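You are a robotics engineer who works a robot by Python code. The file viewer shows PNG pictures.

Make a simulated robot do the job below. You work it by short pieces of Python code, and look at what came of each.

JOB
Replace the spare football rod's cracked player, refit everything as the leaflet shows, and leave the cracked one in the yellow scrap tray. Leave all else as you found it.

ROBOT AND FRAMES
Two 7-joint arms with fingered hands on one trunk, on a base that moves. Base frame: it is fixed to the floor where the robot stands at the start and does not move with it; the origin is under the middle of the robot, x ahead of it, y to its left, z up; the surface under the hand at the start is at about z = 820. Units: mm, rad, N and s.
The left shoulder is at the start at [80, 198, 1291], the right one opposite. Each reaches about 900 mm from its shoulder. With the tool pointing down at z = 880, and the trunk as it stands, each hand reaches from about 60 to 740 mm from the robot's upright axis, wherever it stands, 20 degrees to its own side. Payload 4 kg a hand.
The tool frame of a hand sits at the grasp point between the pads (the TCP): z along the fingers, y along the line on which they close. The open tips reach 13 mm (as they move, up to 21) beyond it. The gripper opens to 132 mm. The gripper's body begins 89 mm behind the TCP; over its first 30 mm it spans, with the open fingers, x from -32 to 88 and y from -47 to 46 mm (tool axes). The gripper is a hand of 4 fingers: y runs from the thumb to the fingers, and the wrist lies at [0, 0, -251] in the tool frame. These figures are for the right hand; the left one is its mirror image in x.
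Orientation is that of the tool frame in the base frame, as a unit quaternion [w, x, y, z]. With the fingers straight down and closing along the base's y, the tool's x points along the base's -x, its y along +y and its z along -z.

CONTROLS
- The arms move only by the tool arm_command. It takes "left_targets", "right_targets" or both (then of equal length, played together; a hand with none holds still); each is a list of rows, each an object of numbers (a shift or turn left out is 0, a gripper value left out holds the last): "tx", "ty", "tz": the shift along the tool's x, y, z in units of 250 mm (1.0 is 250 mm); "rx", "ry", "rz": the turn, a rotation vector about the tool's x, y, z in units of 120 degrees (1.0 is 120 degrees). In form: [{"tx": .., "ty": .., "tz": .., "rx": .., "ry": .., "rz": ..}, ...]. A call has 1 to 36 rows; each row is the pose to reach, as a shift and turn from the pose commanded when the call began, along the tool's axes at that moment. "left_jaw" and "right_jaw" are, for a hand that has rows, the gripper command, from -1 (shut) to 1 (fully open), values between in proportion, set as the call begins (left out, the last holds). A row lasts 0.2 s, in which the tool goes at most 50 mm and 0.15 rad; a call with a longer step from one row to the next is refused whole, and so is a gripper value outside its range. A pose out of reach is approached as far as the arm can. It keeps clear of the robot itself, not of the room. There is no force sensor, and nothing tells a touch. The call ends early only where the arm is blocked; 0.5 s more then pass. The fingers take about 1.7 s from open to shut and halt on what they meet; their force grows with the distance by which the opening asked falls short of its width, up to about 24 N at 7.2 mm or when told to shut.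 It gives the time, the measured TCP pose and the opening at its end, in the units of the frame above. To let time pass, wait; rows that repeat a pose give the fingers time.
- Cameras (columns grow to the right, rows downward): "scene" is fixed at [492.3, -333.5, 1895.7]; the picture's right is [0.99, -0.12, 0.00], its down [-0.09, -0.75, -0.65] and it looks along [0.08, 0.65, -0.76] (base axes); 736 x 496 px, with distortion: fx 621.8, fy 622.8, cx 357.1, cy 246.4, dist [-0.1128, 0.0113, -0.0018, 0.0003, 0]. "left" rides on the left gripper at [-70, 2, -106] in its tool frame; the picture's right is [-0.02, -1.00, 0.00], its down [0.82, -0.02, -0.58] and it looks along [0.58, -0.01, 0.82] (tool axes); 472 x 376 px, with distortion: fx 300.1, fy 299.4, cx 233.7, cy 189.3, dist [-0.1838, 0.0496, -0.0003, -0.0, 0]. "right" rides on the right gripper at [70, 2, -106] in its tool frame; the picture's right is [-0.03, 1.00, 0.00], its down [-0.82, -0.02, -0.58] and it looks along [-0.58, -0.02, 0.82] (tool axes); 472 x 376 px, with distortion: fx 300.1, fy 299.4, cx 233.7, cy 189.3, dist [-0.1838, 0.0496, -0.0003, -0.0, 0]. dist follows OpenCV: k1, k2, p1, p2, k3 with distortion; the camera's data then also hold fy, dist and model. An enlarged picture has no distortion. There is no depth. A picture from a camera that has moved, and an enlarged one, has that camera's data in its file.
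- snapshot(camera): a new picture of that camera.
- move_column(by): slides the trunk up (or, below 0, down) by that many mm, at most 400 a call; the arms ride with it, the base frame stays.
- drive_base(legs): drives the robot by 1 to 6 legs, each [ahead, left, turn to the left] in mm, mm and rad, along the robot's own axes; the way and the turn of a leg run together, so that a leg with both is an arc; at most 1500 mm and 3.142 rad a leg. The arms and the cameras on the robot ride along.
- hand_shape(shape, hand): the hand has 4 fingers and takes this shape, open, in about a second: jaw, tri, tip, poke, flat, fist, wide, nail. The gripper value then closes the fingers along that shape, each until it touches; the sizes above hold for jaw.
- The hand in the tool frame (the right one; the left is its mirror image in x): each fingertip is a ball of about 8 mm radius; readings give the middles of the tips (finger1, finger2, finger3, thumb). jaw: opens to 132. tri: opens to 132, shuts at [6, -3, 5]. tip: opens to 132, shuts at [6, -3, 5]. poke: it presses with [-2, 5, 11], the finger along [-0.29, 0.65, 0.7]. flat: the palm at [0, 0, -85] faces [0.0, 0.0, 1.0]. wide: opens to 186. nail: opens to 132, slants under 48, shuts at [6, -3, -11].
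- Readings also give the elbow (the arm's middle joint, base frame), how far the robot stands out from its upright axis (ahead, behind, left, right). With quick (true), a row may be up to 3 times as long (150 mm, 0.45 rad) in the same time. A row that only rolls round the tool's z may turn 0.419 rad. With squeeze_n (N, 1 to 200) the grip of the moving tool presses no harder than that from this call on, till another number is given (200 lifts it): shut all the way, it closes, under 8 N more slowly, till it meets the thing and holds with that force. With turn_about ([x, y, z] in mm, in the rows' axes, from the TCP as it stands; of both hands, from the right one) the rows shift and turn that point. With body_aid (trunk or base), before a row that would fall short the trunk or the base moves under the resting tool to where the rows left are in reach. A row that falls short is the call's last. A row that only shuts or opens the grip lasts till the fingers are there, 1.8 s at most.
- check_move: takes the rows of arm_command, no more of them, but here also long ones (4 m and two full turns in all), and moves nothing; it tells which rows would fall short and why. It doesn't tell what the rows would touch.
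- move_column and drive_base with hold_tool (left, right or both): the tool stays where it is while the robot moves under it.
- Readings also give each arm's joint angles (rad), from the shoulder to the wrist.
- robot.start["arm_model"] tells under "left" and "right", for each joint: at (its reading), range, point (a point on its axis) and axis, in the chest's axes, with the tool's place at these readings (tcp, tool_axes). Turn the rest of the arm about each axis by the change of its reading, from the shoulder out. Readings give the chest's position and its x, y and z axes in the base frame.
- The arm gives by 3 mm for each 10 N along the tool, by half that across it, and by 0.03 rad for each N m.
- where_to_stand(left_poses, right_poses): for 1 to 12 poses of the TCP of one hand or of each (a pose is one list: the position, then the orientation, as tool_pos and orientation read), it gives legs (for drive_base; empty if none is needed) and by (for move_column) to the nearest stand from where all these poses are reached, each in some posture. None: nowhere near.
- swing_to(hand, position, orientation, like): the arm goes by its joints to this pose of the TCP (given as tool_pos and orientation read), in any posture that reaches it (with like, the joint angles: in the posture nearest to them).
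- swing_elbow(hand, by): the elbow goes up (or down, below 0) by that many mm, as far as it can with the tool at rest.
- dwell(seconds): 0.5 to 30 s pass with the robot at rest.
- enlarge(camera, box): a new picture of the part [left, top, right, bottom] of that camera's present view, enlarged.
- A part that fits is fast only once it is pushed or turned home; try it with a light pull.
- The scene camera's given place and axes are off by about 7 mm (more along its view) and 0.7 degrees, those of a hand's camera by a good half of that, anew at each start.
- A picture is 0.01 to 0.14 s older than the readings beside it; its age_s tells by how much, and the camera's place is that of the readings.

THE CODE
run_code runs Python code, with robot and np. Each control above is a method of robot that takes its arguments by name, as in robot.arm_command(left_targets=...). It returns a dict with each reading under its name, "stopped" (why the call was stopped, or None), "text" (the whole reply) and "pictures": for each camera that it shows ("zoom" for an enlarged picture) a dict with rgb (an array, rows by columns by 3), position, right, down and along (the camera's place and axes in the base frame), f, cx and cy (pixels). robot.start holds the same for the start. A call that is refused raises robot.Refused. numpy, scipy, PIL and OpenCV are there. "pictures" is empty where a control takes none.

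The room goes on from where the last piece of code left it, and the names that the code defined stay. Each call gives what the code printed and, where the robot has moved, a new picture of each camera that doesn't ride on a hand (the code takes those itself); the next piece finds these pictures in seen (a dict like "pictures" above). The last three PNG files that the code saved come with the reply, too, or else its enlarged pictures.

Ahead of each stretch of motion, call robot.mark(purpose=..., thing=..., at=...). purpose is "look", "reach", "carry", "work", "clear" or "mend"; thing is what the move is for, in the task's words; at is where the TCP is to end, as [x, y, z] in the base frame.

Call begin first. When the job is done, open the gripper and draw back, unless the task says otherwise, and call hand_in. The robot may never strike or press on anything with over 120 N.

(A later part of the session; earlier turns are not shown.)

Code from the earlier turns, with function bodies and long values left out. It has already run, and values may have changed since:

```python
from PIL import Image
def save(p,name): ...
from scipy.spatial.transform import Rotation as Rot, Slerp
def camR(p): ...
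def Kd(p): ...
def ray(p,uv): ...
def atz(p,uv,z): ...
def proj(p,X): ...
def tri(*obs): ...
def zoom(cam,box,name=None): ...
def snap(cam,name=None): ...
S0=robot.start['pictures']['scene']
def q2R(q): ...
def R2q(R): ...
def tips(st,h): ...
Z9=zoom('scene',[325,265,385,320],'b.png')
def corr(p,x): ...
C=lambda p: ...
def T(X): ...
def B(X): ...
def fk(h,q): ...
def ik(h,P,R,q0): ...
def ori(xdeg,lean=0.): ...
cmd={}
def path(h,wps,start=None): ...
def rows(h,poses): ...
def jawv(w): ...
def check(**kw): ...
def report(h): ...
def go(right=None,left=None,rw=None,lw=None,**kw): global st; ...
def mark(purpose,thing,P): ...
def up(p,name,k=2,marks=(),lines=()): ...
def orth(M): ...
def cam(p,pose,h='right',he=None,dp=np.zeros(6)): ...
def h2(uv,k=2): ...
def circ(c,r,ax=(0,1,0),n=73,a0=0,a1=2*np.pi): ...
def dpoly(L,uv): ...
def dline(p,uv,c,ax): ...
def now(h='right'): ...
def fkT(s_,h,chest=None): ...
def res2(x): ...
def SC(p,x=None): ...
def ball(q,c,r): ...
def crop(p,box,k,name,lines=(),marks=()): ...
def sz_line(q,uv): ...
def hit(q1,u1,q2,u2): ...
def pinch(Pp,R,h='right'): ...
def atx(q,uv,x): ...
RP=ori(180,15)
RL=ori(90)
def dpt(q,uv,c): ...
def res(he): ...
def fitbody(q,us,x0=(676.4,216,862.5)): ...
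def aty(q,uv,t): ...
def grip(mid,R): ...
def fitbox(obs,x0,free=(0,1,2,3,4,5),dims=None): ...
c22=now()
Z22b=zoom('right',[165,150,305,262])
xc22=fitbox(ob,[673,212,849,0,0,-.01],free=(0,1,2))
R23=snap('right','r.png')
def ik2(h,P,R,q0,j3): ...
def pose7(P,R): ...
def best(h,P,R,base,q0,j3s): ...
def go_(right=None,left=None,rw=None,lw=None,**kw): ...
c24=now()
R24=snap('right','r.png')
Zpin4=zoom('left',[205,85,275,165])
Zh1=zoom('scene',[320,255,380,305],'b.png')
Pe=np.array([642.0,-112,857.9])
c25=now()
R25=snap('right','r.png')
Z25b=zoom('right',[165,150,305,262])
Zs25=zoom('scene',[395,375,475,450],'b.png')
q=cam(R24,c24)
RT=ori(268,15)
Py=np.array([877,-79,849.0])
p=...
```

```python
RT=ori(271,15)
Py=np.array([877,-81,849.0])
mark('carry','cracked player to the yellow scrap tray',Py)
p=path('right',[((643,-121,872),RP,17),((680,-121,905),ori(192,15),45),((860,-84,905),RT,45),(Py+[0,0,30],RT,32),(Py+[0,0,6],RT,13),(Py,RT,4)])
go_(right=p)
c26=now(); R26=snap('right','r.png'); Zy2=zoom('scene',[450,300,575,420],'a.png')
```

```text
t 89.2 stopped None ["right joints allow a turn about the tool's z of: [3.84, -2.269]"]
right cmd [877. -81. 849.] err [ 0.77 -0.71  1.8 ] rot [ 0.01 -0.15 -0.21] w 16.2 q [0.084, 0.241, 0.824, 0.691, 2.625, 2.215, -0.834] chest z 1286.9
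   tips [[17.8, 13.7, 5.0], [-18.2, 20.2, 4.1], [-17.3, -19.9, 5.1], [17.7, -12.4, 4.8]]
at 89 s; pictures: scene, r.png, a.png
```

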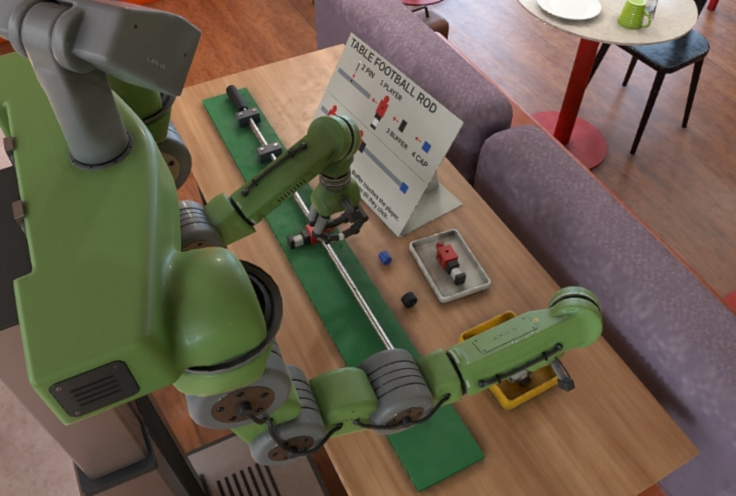

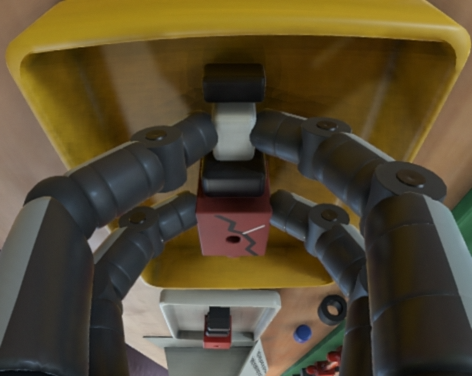

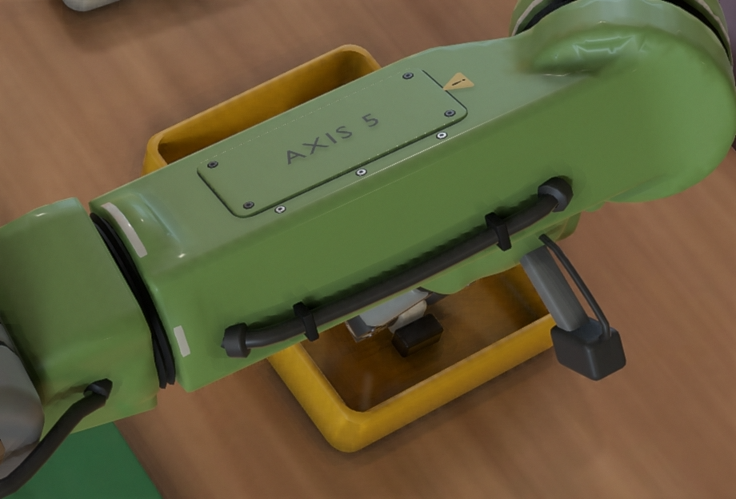

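```python
mark('clear','cracked player',Py+[0,0,50])
RN=ori(265.1,15); Pn=np.array([896.2,178.2,849.2])
p=[now()]*4+path('right',[(Py+[0,0,25],RT,13),(Py+[0,10,55],RT,32)])
p2=path('right',[(Pn+[0,-30,52],RN,45),(Pn+[0,0,35],RN,20)],start=p[-1]); check(right=p+p2)
go_(right=p,rw=46)
mark('reach','new player',Pn+[0,0,35])
go_(right=p2)
c27=now(); R27=snap('right','r.png'); Z27=zoom('right',[165,100,300,215]); up(Z27,'a.png',2)
```

```text
every row is in reach
right fingertips at the last pose, as now bent (base frame): [[769.0, 458.0, 875.0], [753.0, 490.0, 885.0], [792.0, 501.0, 884.0], [794.0, 465.0, 875.0]]
t 92.1 stopped None ["right joints allow a turn about the tool's z of: [4.189, -2.269]"]
right cmd [877. -71. 904.] err [-0.34 -1.02  1.2 ] rot [-0.14 -0.12 -0.27] w 46.4 q [0.063, 0.225, 0.967, 0.677, 2.508, 2.395, -0.902] chest z 1286.8
   tips [[18.3, 31.3, 5.6], [-18.0, 32.0, 5.5], [-18.1, -31.6, 4.7], [17.9, -31.8, 5.7]]
t 94.8 stopped None ["right joints allow a turn about the tool's z of: [3.142, -2.793]"]
right cmd [896.2 178.2 884.2] err [ 1.36 -1.2   1.9 ] rot [0.05 0.16 0.12] w 46.4 q [-0.393, 0.585, 0.527, 0.658, 2.704, 2.025, -0.169] chest z 1287.0
   tips [[18.3, 31.3, 5.6], [-18.0, 32.0, 5.5], [-18.1, -31.6, 4.7], [17.9, -31.8, 5.7]]
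at 95 s; pictures: scene, r.png, a.png
```

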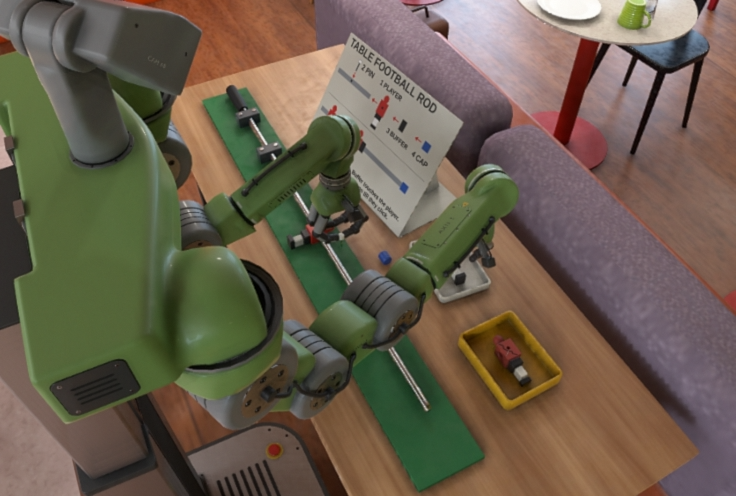

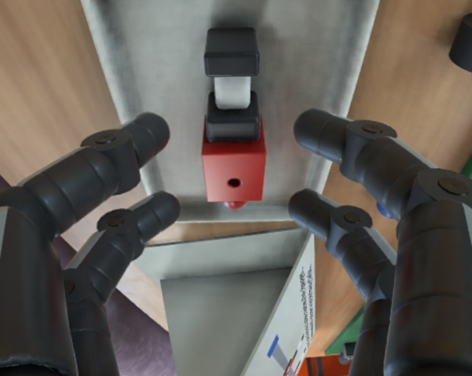

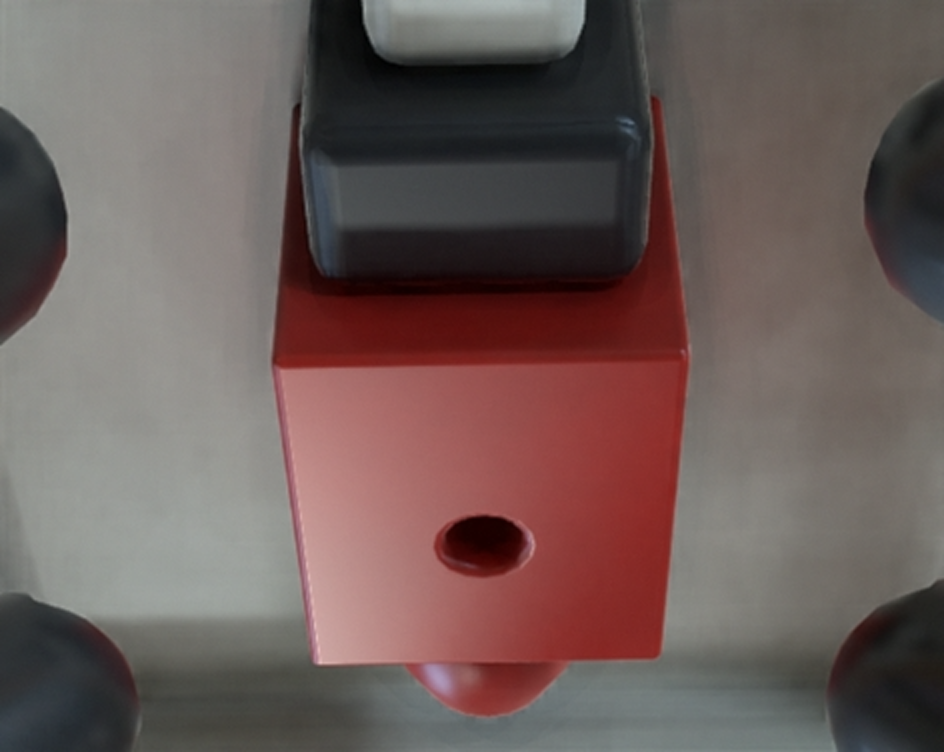

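```python
q=cam(Z27,c27)
ob=[(q,(-1,-1,1),(272,364)),(q,(-1,1,1),(691,354)),(q,(1,1,1),(661,659)),(q,(1,-1,1),(314,665)),(q,(-1,-1,-1),(295,104)),(q,(-1,1,-1),(660,96))]
xn6=fitbox(ob,[899,211,840,0,0,1.485]); xn4=fitbox(ob,[899,211,840,0,0,1.485],free=(0,1,2,5))
def rel(x,pose): return (x[:3]-pose[0])@pose[1], pose[1].T@Rot.from_rotvec(x[3:]).as_matrix()
print('reference in hand (cracked, at rod end)')
q=cam(Z25b,c25)
obr=[(q,(-1,-1,1),(211,417)),(q,(-1,1,1),(720,416)),(q,(1,1,1),(670,696)),(q,(1,-1,1),(261,697)),(q,(-1,-1,-1),(243,66)),(q,(-1,1,-1),(684,55))]
xr=fitbox(obr,[674,-112,849,0,0,0]); xr4=fitbox(obr,[674,-112,849,0,0,0],free=(0,1,2,5))
print(rel(xr,c25)[0],rel(xc22,c22)[0],rel(xn4,c27)[0])
hd=np.degrees(xn4[5])+180+0.5; RN=ori(hd,15); Pn=xn4[:3]-RN@rel(xc22,c22)[0]; print(hd,Pn)
check(right=path('right',[(Pn+[0,0,7],RN,15),(Pn,RN,7)]))
```

```text
box [898.58 209.94 841.39] deg [-1.24  0.47 84.7 ] res [ 0.8 -0.5 -0.8  0.5 -0.5  0.4  0.9  0.6 -0.4 -0.6  0.  -0.3]
box [898.52 210.18 841.37] deg [ 0.  0. 85.] res [-0.1 -2.9 -1.9 -1.3 -0.1  2.   1.1  1.5  0.9  0.4  0.5  1. ]
reference in hand (cracked, at rod end)
box [ 674.59 -111.82  849.33] deg [-0.19  1.   -1.13] res [ 1.4  1.2 -1.5  0.2 -0.7  0.9  1.6  1.7  1.5 -4.1 -2.2  0.1]
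box [ 674.87 -111.79  849.3 ] deg [ 0.    0.   -1.02] res [ 1.2 -1.3 -2.2 -1.9 -0.5  3.   1.6  3.3  2.4 -3.3 -2.4  1.2]
[-29.26   0.18  16.71] [-29.37   0.08  17.4 ] [-19.88   0.42  49.67]
265.4990889652352 [896.02 177.4  850.57]
every row is in reach
right fingertips at the last pose, as now bent (base frame): [[753.0, 453.0, 841.0], [742.0, 486.0, 851.0], [803.0, 503.0, 851.0], [812.0, 470.0, 841.0]]
at 95 s; pictures: scene
```

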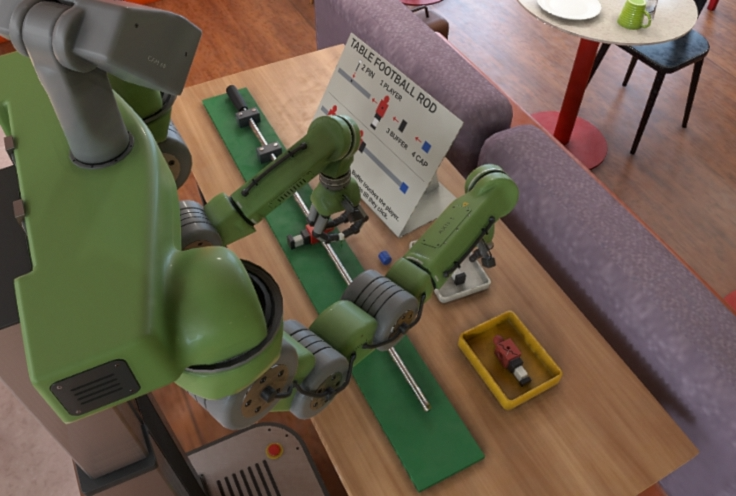

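```python
mark('reach','new player',Pn)
go_(right=path('right',[(Pn+[0,0,7],RN,15),(Pn,RN,7)]))
c28=now(); R28=snap('right','r.png'); Z28=zoom('right',[165,150,305,262])
a=up(Z28,None,2); b=up(Z22b,None,2); Image.fromarray((a*0.5+b*0.5).astype(np.uint8)).save('a.png'); Image.fromarray(a).save('b.png')
```

```text
t 95.9 stopped None ["right joints allow a turn about the tool's z of: [3.142, -2.793]"]
right cmd [896.02 177.4  850.57] err [ 0.94 -1.14 -0.07] rot [ 0.05  0.16 -0.28] w 46.4 q [-0.391, 0.599, 0.443, 0.646, 2.763, 1.908, -0.127] chest z 1287.0
   tips [[18.3, 31.3, 5.6], [-18.0, 32.0, 5.5], [-18.1, -31.6, 4.7], [17.9, -31.8, 5.7]]
at 96 s; pictures: scene, r.png, a.png, b.png
```

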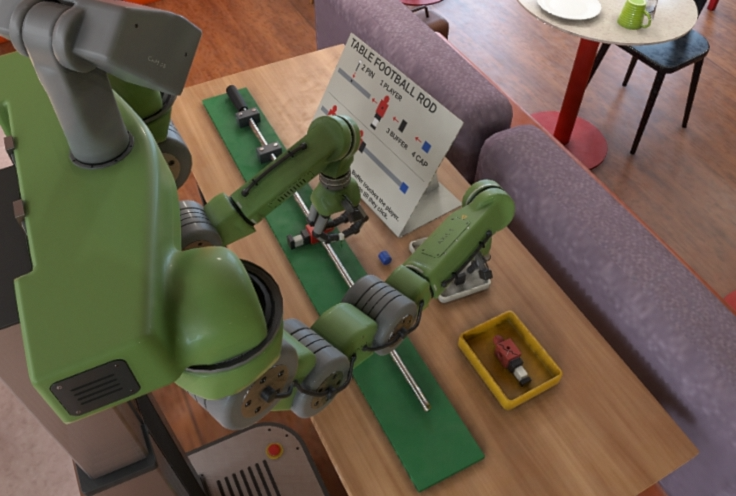

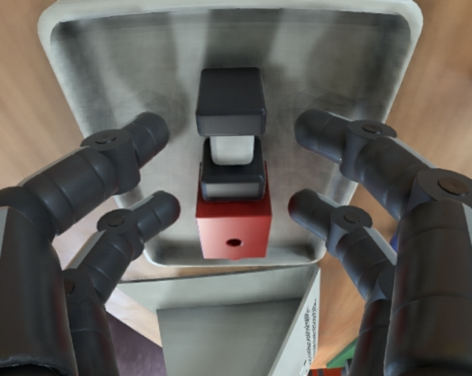

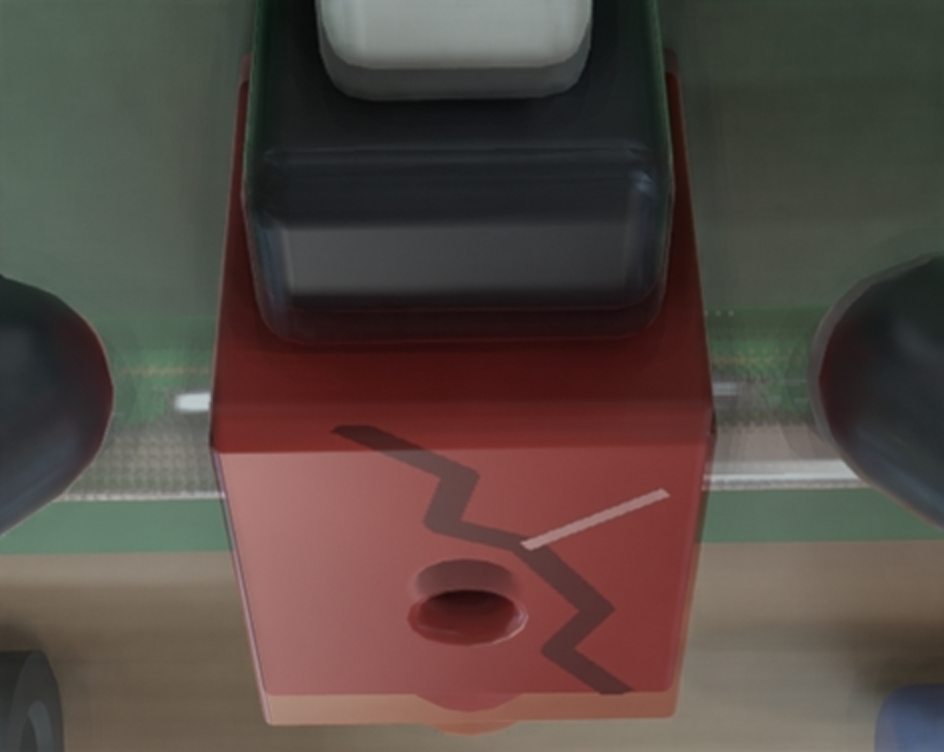

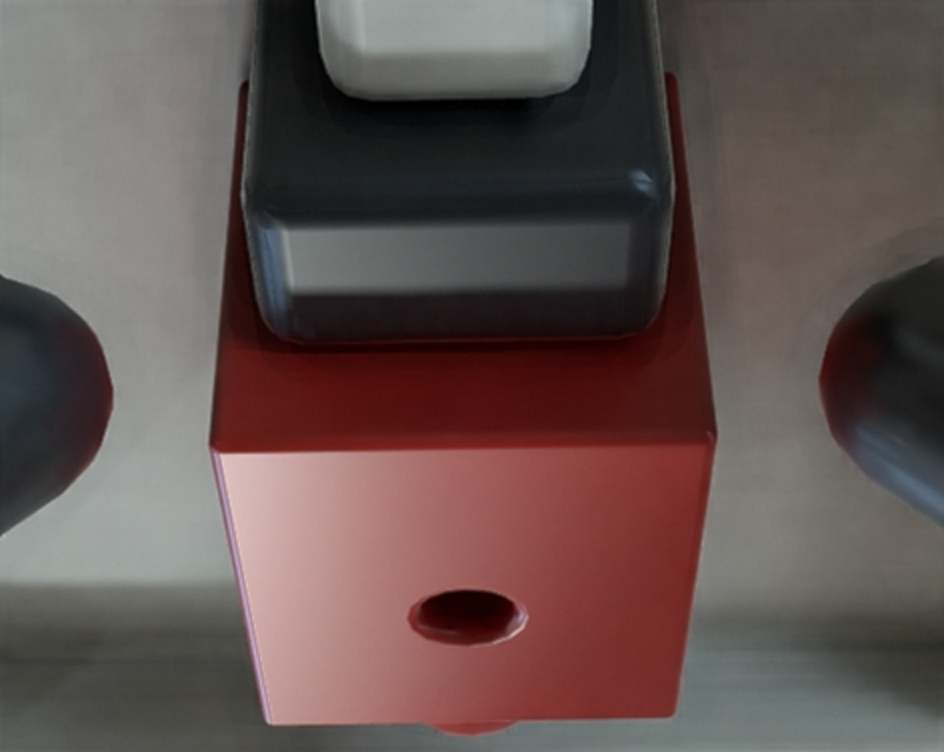

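```python
q=cam(Z28,c28)
ob=[(q,(-1,-1,1),(210,448)),(q,(-1,1,1),(718,437)),(q,(1,1,1),(676,717)),(q,(1,-1,1),(265,726)),(q,(-1,-1,-1),(240,84)),(q,(-1,1,-1),(676,72))]
x28=fitbox(ob,[899,211,840,0,0,1.485],free=(0,1,2,5)); d=rel(x28,c28)[0]-rel(xr4,c25)[0]; print(d,RN@d)
Pn2=Pn+(RN@d)*np.array([1,1,0.75])
mark('reach','new player',Pn2)
go_(right=[(Pn2,RN)]*3,rw=4)
c29=now(); Z29=zoom('right',[165,150,305,262]); R29=snap('right','r.png')
a=up(Z29,None,2); b=up(Z25b,None,2); Image.fromarray((a*0.5+b*0.5).astype(np.uint8)).save('a.png')
```

```text
box [898.36 210.46 843.74] deg [ 0.    0.   85.47] res [-1.1 -2.7 -2.2 -0.7 -0.1  2.9  1.8  0.9  1.6 -1.   0.7  1.3]
[-0.72  0.06 -1.64] [-0.04  0.27  1.77]
t 97.0 stopped None ["right joints allow a turn about the tool's z of: [3.142, -2.793]"]
right cmd [895.98 177.67 851.9 ] err [-0.56 -0.1  -1.3 ] rot [ 0.05  0.16 -0.28] w 20.7 q [-0.393, 0.597, 0.447, 0.649, 2.761, 1.913, -0.129] chest z 1287.0
   tips [[18.7, 17.8, 5.1], [-18.9, 23.4, 4.7], [-17.9, -22.1, 6.4], [17.6, -16.3, 5.1]]
at 97 s; pictures: scene, r.png, a.png
```

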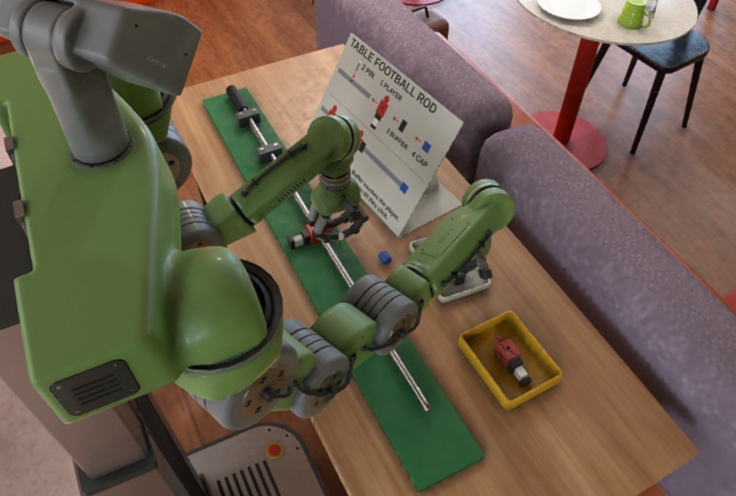

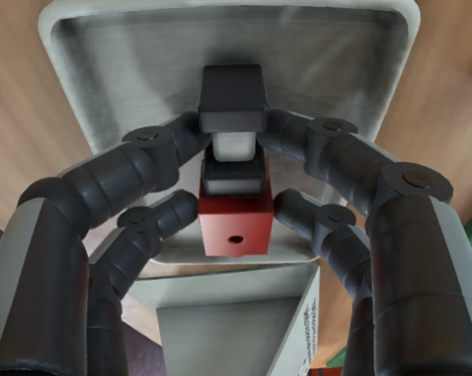

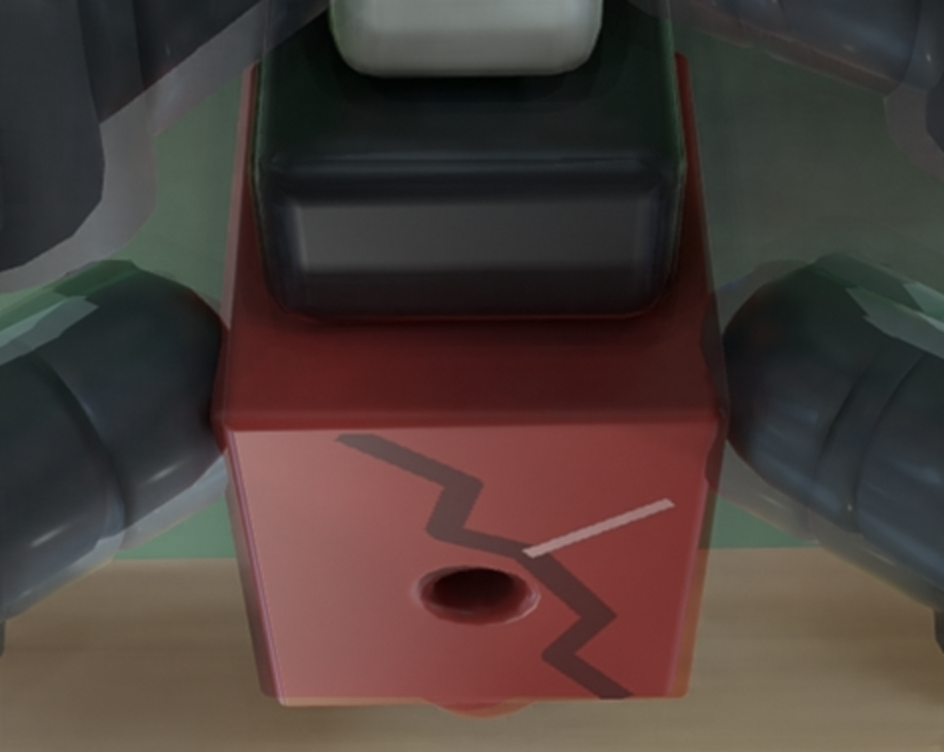

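```python
Pi=np.array([642.0,-114,857.9])
pr=[now()]*3+path('right',[(Pn2+[0,0,12],RN,12),(Pn2+[-3,-12,55],RN,25),((700,-75,905),RP,34,0.13),((650,-114,890),RP,30),(Pi+[0,0,8],RP,13),(Pi,RP,8)])
pl=[now('left')]*6+path('left',[((745,435,925),RL,17)]); n=len(pr); pl+=[pl[-1]]*(n-len(pl)); print(n)
check(right=pr,left=pl)
mark('carry','new player',Pi)
go_(right=pr,left=pl)
c30=now(); Z30=zoom('right',[165,150,305,262]); R30=snap('right','r.png')
a=up(Z30,None,2); b=up(Z25b,None,2); Image.fromarray((a*0.5+b*0.5).astype(np.uint8)).save('a.png'); Image.fromarray(a).save('b.png')
```

```text
24
every row is in reach
left fingertips at the last pose, as now bent (base frame): [[563.0, 649.0, 937.0], [547.0, 682.0, 938.0], [536.0, 678.0, 938.0], [543.0, 643.0, 938.0]]
right fingertips at the last pose, as now bent (base frame): [[621.0, 124.0, 849.0], [650.0, 145.0, 858.0], [667.0, 100.0, 857.0], [631.0, 96.0, 849.0]]
t 103.4 stopped None ["left joints allow a turn about the tool's z of: [3.84, -2.443]", "right joints allow a turn about the tool's z of: [2.443, -3.84]"]
right cmd [ 642.  -114.   857.9] err [ 0.54 -1.49  1.6 ] rot [-0.17  0.07  0.48] w 17.6 q [0.051, -0.77, 0.773, 2.03, 2.367, 2.215, 0.733] chest z 1286.4
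   tips [[17.2, 14.6, 5.1], [-17.6, 22.7, 4.4], [-18.3, -19.2, 3.6], [17.4, -11.8, 4.4]]
left cmd [745. 435. 925.] err [-0.31 -1.96  1.7 ] rot [0.03 0.16 0.06] w 3.0 q [0.36, -0.351, 1.454, 0.892, 1.11, -2.655, 0.752] chest z 1286.4
   tips [[-18.4, 9.8, -11.0], [17.8, 4.7, -12.2], [18.3, -5.7, -12.2], [-17.8, -12.1, -11.0]]
at 103 s; pictures: scene, r.png, a.png, b.png
```

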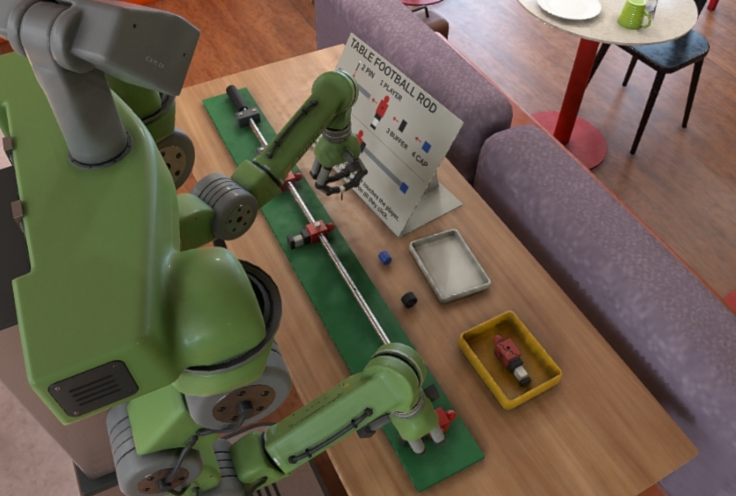

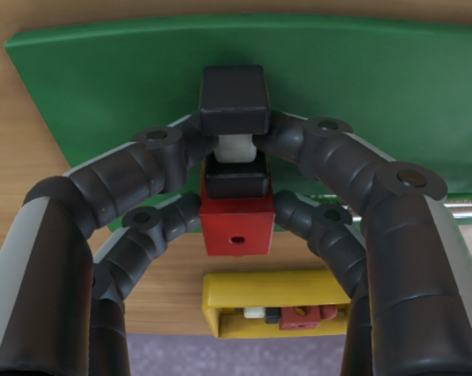

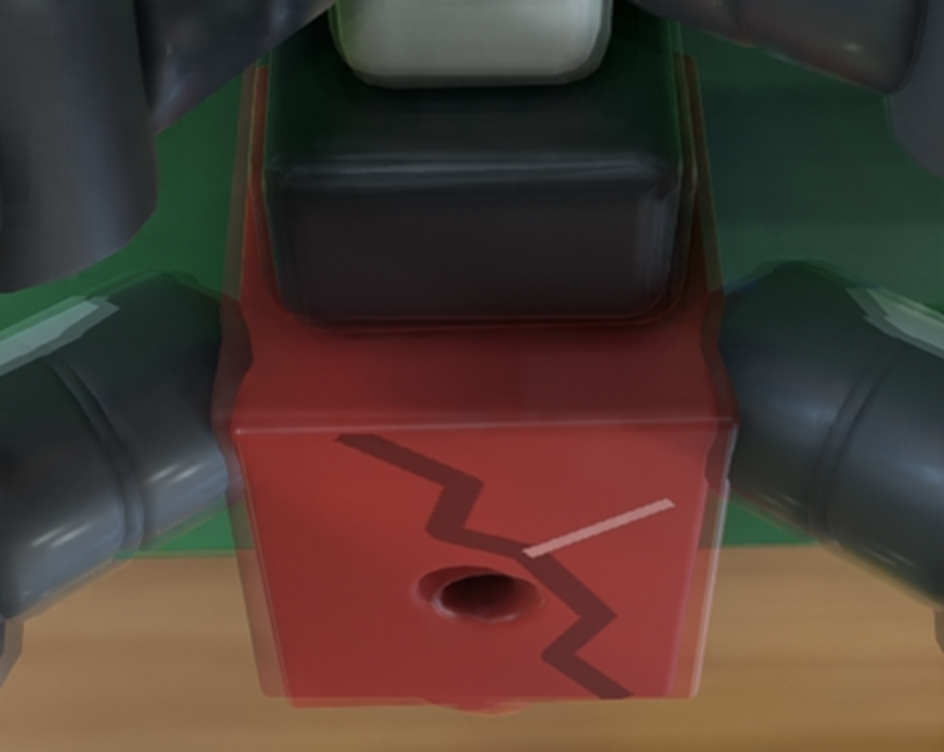

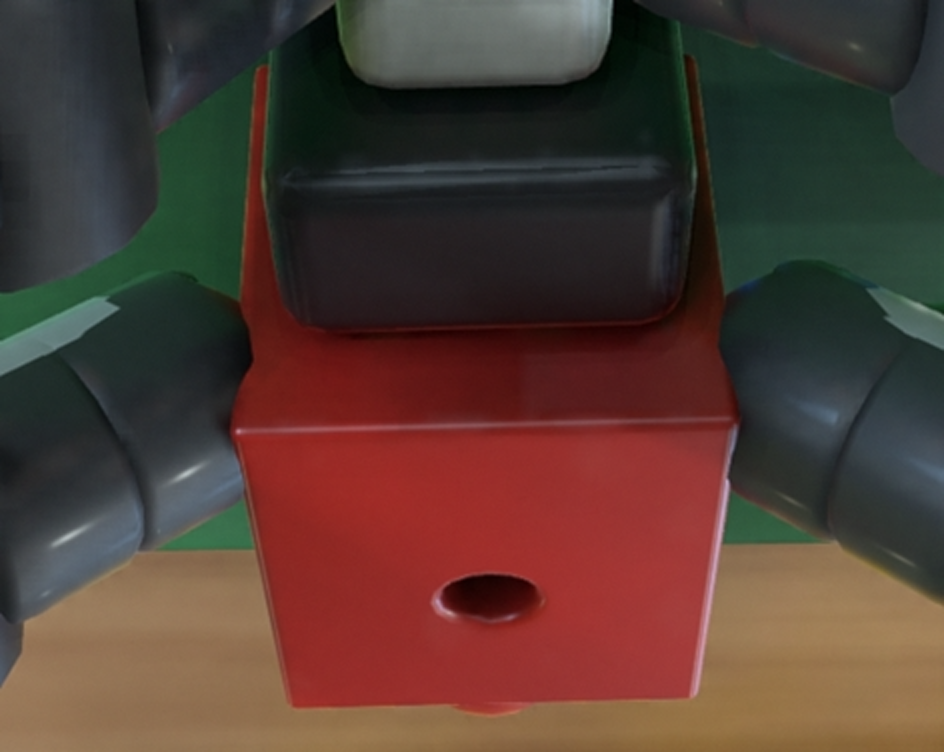

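```python
q=cam(Z30,c30)
obn=[(q,(-1,-1,1),(231,433)),(q,(-1,1,1),(739,421)),(q,(1,1,1),(698,697)),(q,(1,-1,1),(290,709)),(q,(-1,-1,-1),(257,67)),(q,(-1,1,-1),(694,55))]
x30=fitbox(obn,[674,-112,849,0,0,0]); x30b=fitbox(obn,[674,-112,849,0,0,0],free=(0,1,2,5))
print('ref',xr[:3],np.degrees(xr[3:]))
def edge(p,col,r0,r1):
    im=np.asarray(p['rgb']).astype(float); g=(im[r0:r1,col-4:col+5,1]-im[r0:r1,col-4:col+5,0]).mean(1); d=np.abs(np.diff(g)); i=d.argmax(); w=d[max(i-2,0):i+3]; return r0+.5+(np.arange(max(i-2,0),max(i-2,0)+len(w))*w).sum()/w.sum()
for nm,p in (('23',R23),('24',R24),('25',R25),('30',R30)): print(nm,[round(edge(p,c,5,45),2) for c in (100,236,400)],[round(edge(p,c,226,242),2) for c in (188,280)])
Zs30=zoom('scene',[395,375,475,450]); a=up(Zs30,None,1); b=up(Zs25,None,1); Image.fromarray((a*0.5+b*0.5).astype(np.uint8)).save('a.png')
Zf30=zoom('right',[150,50,320,262]); up(Zf30,'b.png',2)
```

```text
box [ 674.22 -112.32  850.05] deg [-0.69  1.51  0.23] res [ 0.5  0.5 -0.5 -0.2 -0.7  0.8  0.5 -0.1  0.2 -0.4 -0.1 -0.7]
box [ 674.66 -112.21  850.  ] deg [0.   0.   0.63] res [-0.7 -3.8 -2.5 -3.   0.1  4.5  0.8  2.   2.4  0.7  0.5  1.2]
ref [ 674.59 -111.82  849.33] [-0.19  1.   -1.13]
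23 [np.float64(20.82), np.float64(11.49), np.float64(16.54)] [np.float64(232.64), np.float64(230.9)]
24 [np.float64(22.24), np.float64(12.89), np.float64(18.23)] [np.float64(232.79), np.float64(231.23)]
25 [np.float64(24.29), np.float64(14.74), np.float64(20.24)] [np.float64(233.5), np.float64(231.86)]
30 [np.float64(21.63), np.float64(13.35), np.float64(19.18)] [np.float64(232.51), np.float64(231.31)]
at 103 s; pictures: a.png, b.png
```

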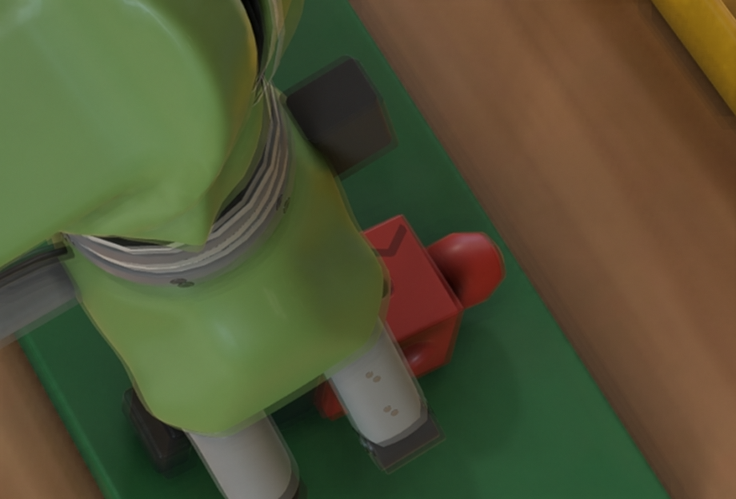

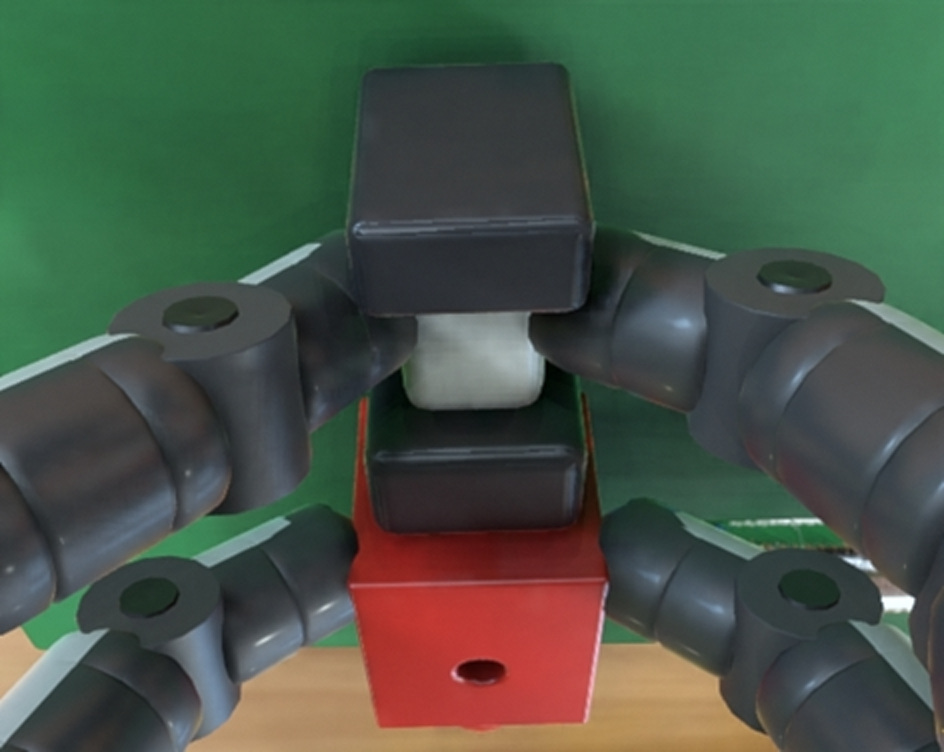

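```python
dR=Rot.from_rotvec(np.radians([0.4,-0.4,-1.5])).as_matrix(); RP2=dR@RP
bore=np.array([677.2,-112.3,850.0]); P0=bore+dR@(cmd['right'][0]-bore)+[0.2,0,-0.6]; print(P0)
Pe=P0+[0,48,0]
mark('work','new player',Pe)
go_(right=path('right',[(P0+[0,3,0],RP2,5),(P0+[0,24,0],RP2,3.5),(Pe,RP2,6)]))
c31=now(); Z31=zoom('right',[165,150,305,262]); R31=snap('right','r.png')
a=up(Z31,None,2); b=up(Z30,None,2); Image.fromarray((a*0.5+b*0.5).astype(np.uint8)).save('a.png'); Zs31=zoom('scene',[385,360,475,450],'b.png')
```

```text
[ 642.11 -113.13  857.05]
t 106.1 stopped None ["right joints allow a turn about the tool's z of: [2.094, -4.189]"]
right cmd [642.11 -65.13 857.05] err [ 0.57 -1.26  0.95] rot [0.17 0.04 0.2 ] w 17.6 q [-0.178, -0.742, 0.733, 2.046, 2.309, 2.215, 0.974] chest z 1286.4
   tips [[17.2, 14.6, 5.1], [-17.6, 22.7, 4.4], [-18.3, -19.2, 3.6], [17.4, -11.8, 4.4]]
at 106 s; pictures: scene, r.png, a.png, b.png
```

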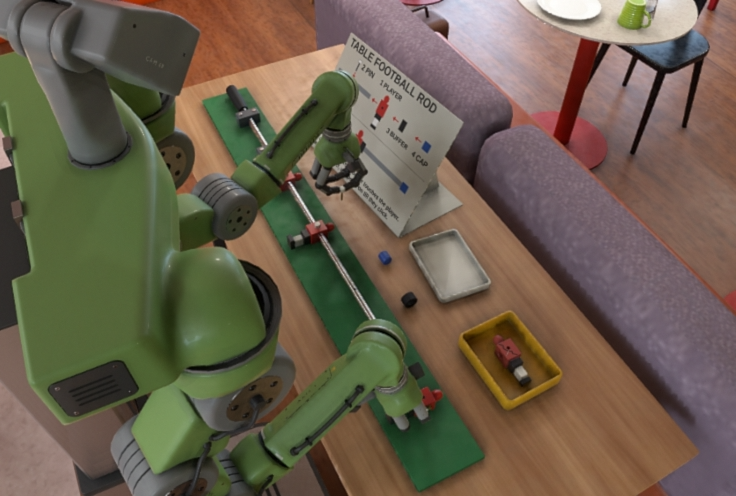

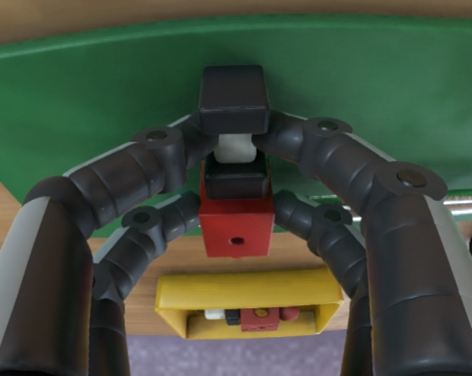

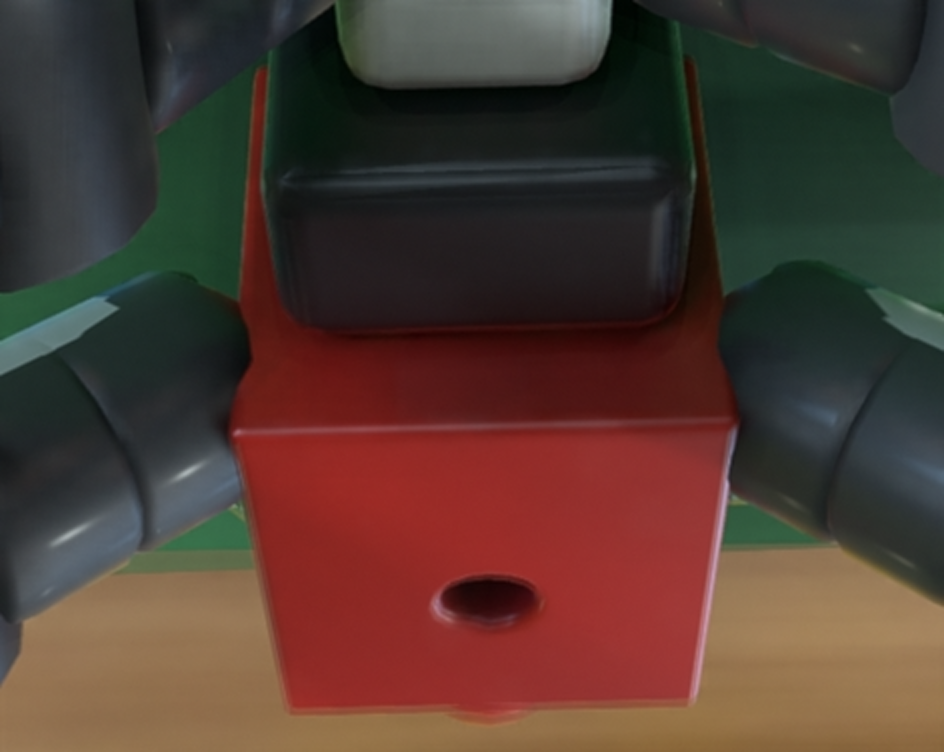

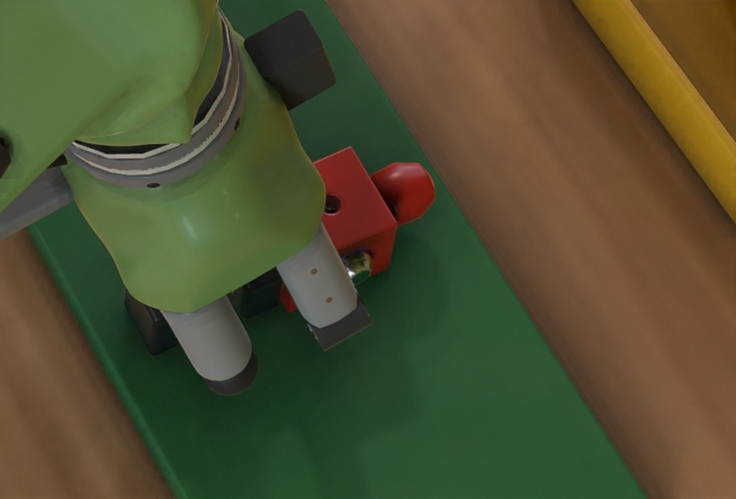

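```python
P=cmd['right'][0].copy(); Pe=np.array([641.7,207.0,857.1])
mark('work','new player',Pe)
p=path('right',[(P+[0,14,0],RP2,14),(Pe-[0,18,0],RP2,24),(Pe-[0,6,0],RP2,12),(Pe,RP2,6)]); check(right=p)
go_(right=p)
c32=now(); R32=snap('right','r.png'); Z32=zoom('right',[165,150,305,262]); Zs32=zoom('scene',[325,265,385,320])
a=up(Zs32,None,1); b=up(Z9,None,1); Image.fromarray((a*0.5+b*0.5).astype(np.uint8)).save('a.png'); save(Zs32,'b.png')
```

```text
every row is in reach
right fingertips at the last pose, as now bent (base frame): [[510.0, 424.0, 848.0], [540.0, 443.0, 859.0], [553.0, 404.0, 859.0], [517.0, 400.0, 849.0]]
t 109.3 stopped None ["right joints allow a turn about the tool's z of: [1.571, -4.887]"]
right cmd [641.7 207.  857.1] err [-2.07 -0.91  0.2 ] rot [0.06 0.06 0.19] w 17.7 q [-0.986, -0.182, 0.686, 1.532, 2.002, 2.396, 1.587] chest z 1290.9
   tips [[17.2, 14.6, 5.1], [-17.6, 22.7, 4.4], [-18.3, -19.2, 3.6], [17.4, -11.8, 4.4]]
at 109 s; pictures: scene, r.png, a.png, b.png
```

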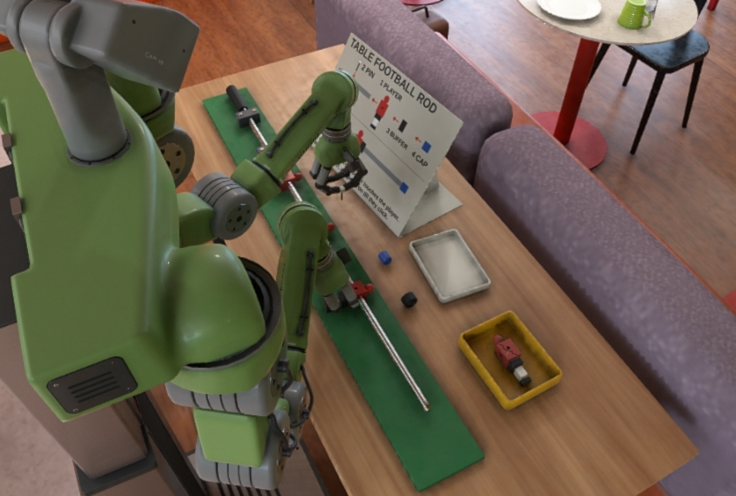

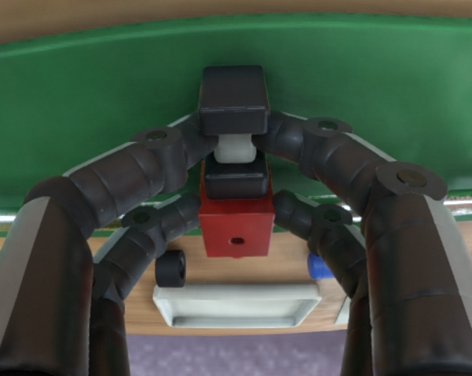

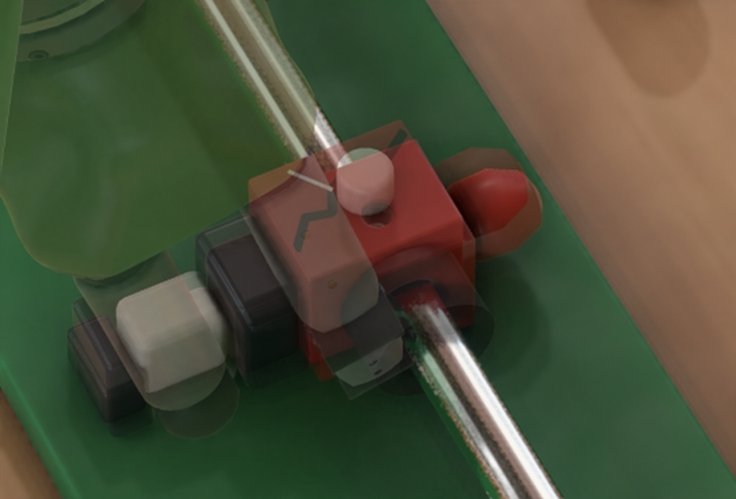

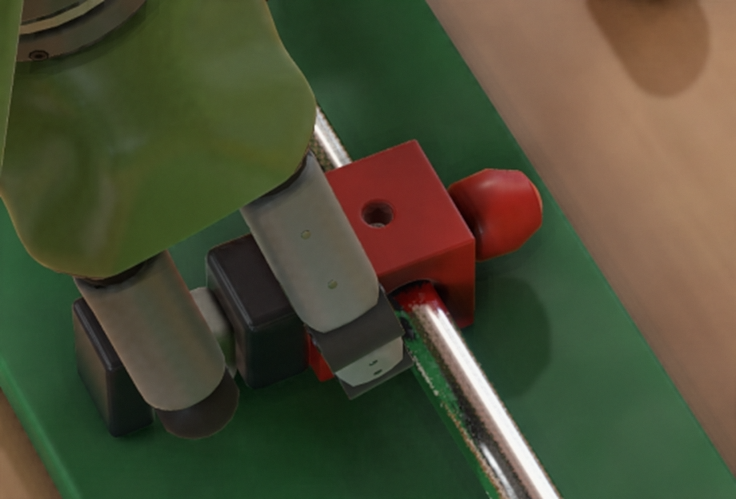

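```python
crop(Zs32,[330,100,560,300],4,'a.png'); crop(Z9,[330,100,560,300],4,'b.png'); crop(Zh1,[370,300,460,380],8,'c.png')
zt=864.5
for nm,Z,us in (('old',Z9,[(402,120),(463,216)]),('new',Zs32,[(416,140),(476,238),(378,213)])): print(nm,[atz(SC(Z),u,zt) for u in us])
print('rod hole',atz(SC(Zh1),(414.5,340.5),zt-15.75+6.9))
```

```text
old [array([694.29, 231.12, 864.5 ]), array([694.42, 200.54, 864.5 ])]
new [array([694.58, 224.55, 864.5 ]), array([694.26, 193.75, 864.5 ]), array([677.64, 209.88, 864.5 ])]
rod hole [677.17 215.72 855.65]
at 109 s; pictures: a.png, b.png, c.png
```

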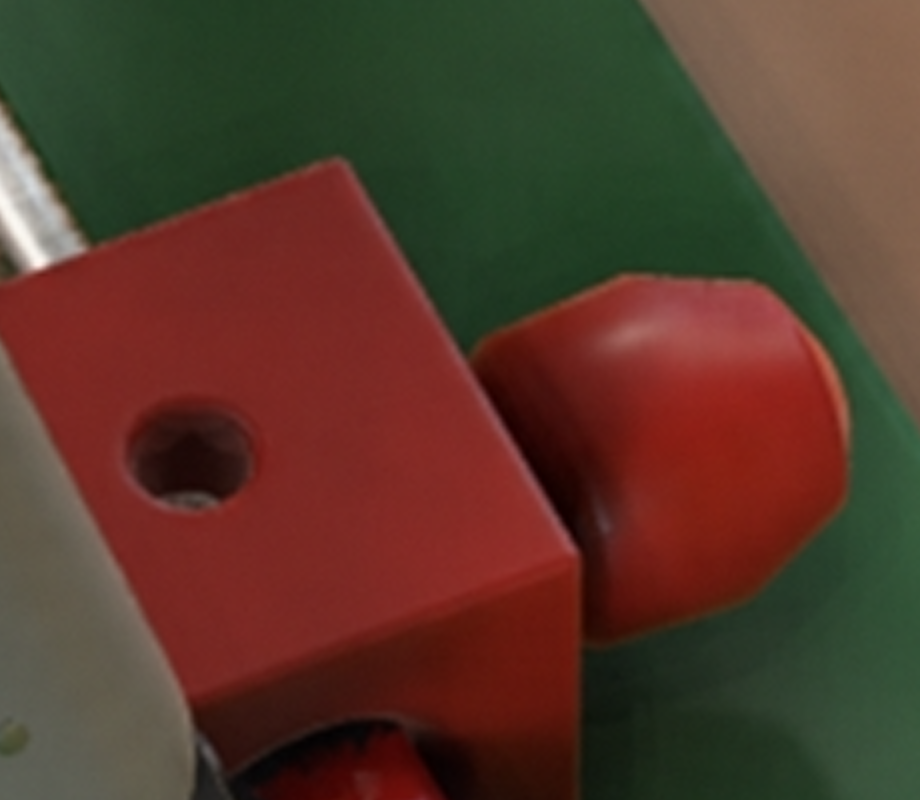

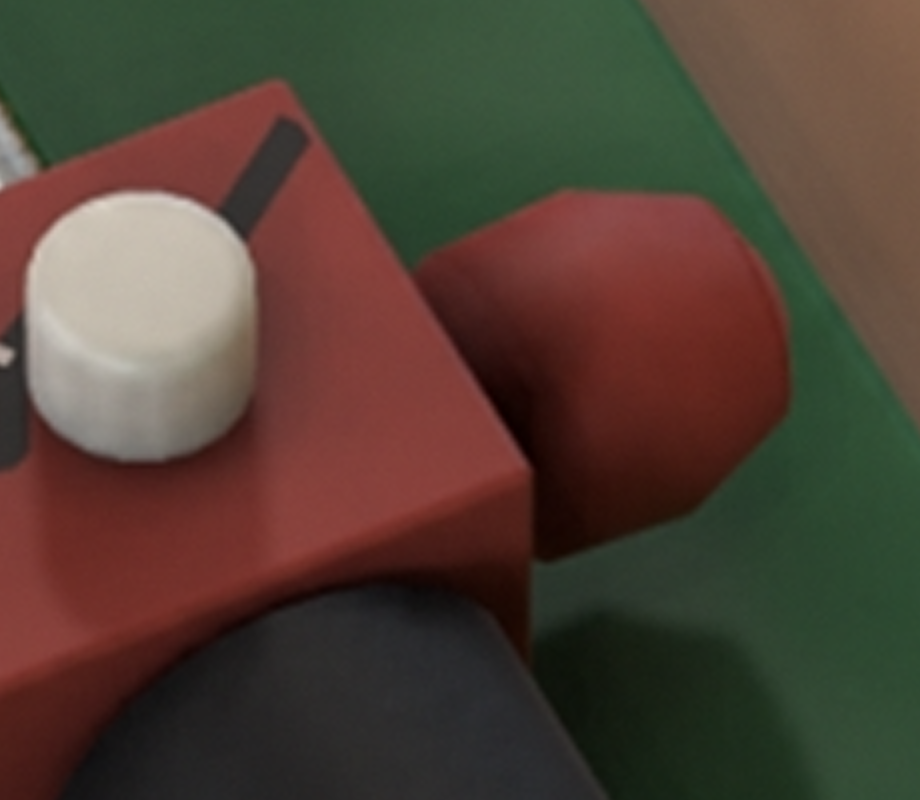

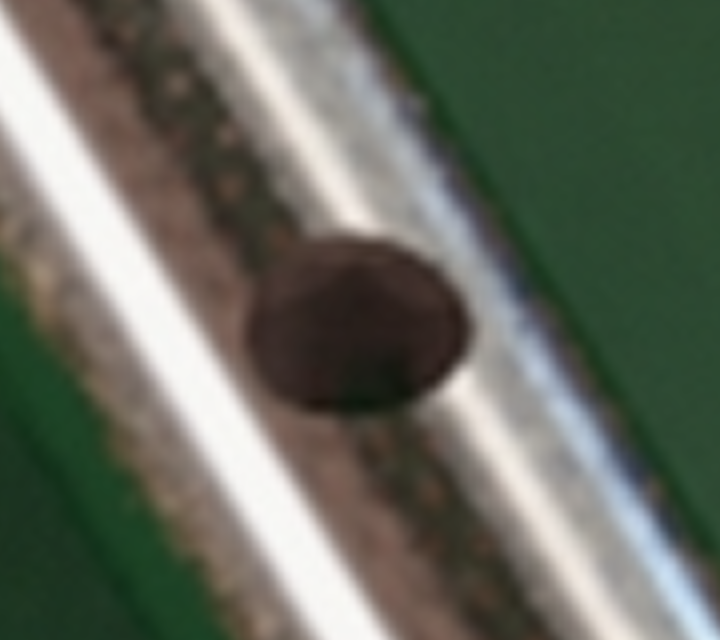

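```python
Pe=cmd['right'][0]+[0,6.4,0]
mark('work','new player',Pe)
go_(right=path('right',[(Pe,RP2,3.3)]))
c33=now(); Zs33=zoom('scene',[325,265,385,320]); crop(Zs33,[330,100,560,300],4,'a.png')
```

```text
t 110.1 stopped None ["right joints allow a turn about the tool's z of: [1.571, -4.887]"]
right cmd [641.7 213.4 857.1] err [-1.23 -1.01  0.7 ] rot [-0.01  0.19  0.06] w 17.7 q [-0.995, -0.161, 0.677, 1.517, 2.002, 2.395, 1.597] chest z 1291.0
   tips [[17.1, 13.4, 3.7], [-17.6, 22.7, 4.4], [-18.3, -19.2, 3.6], [17.4, -11.8, 4.4]]
at 110 s; pictures: scene, a.png
```

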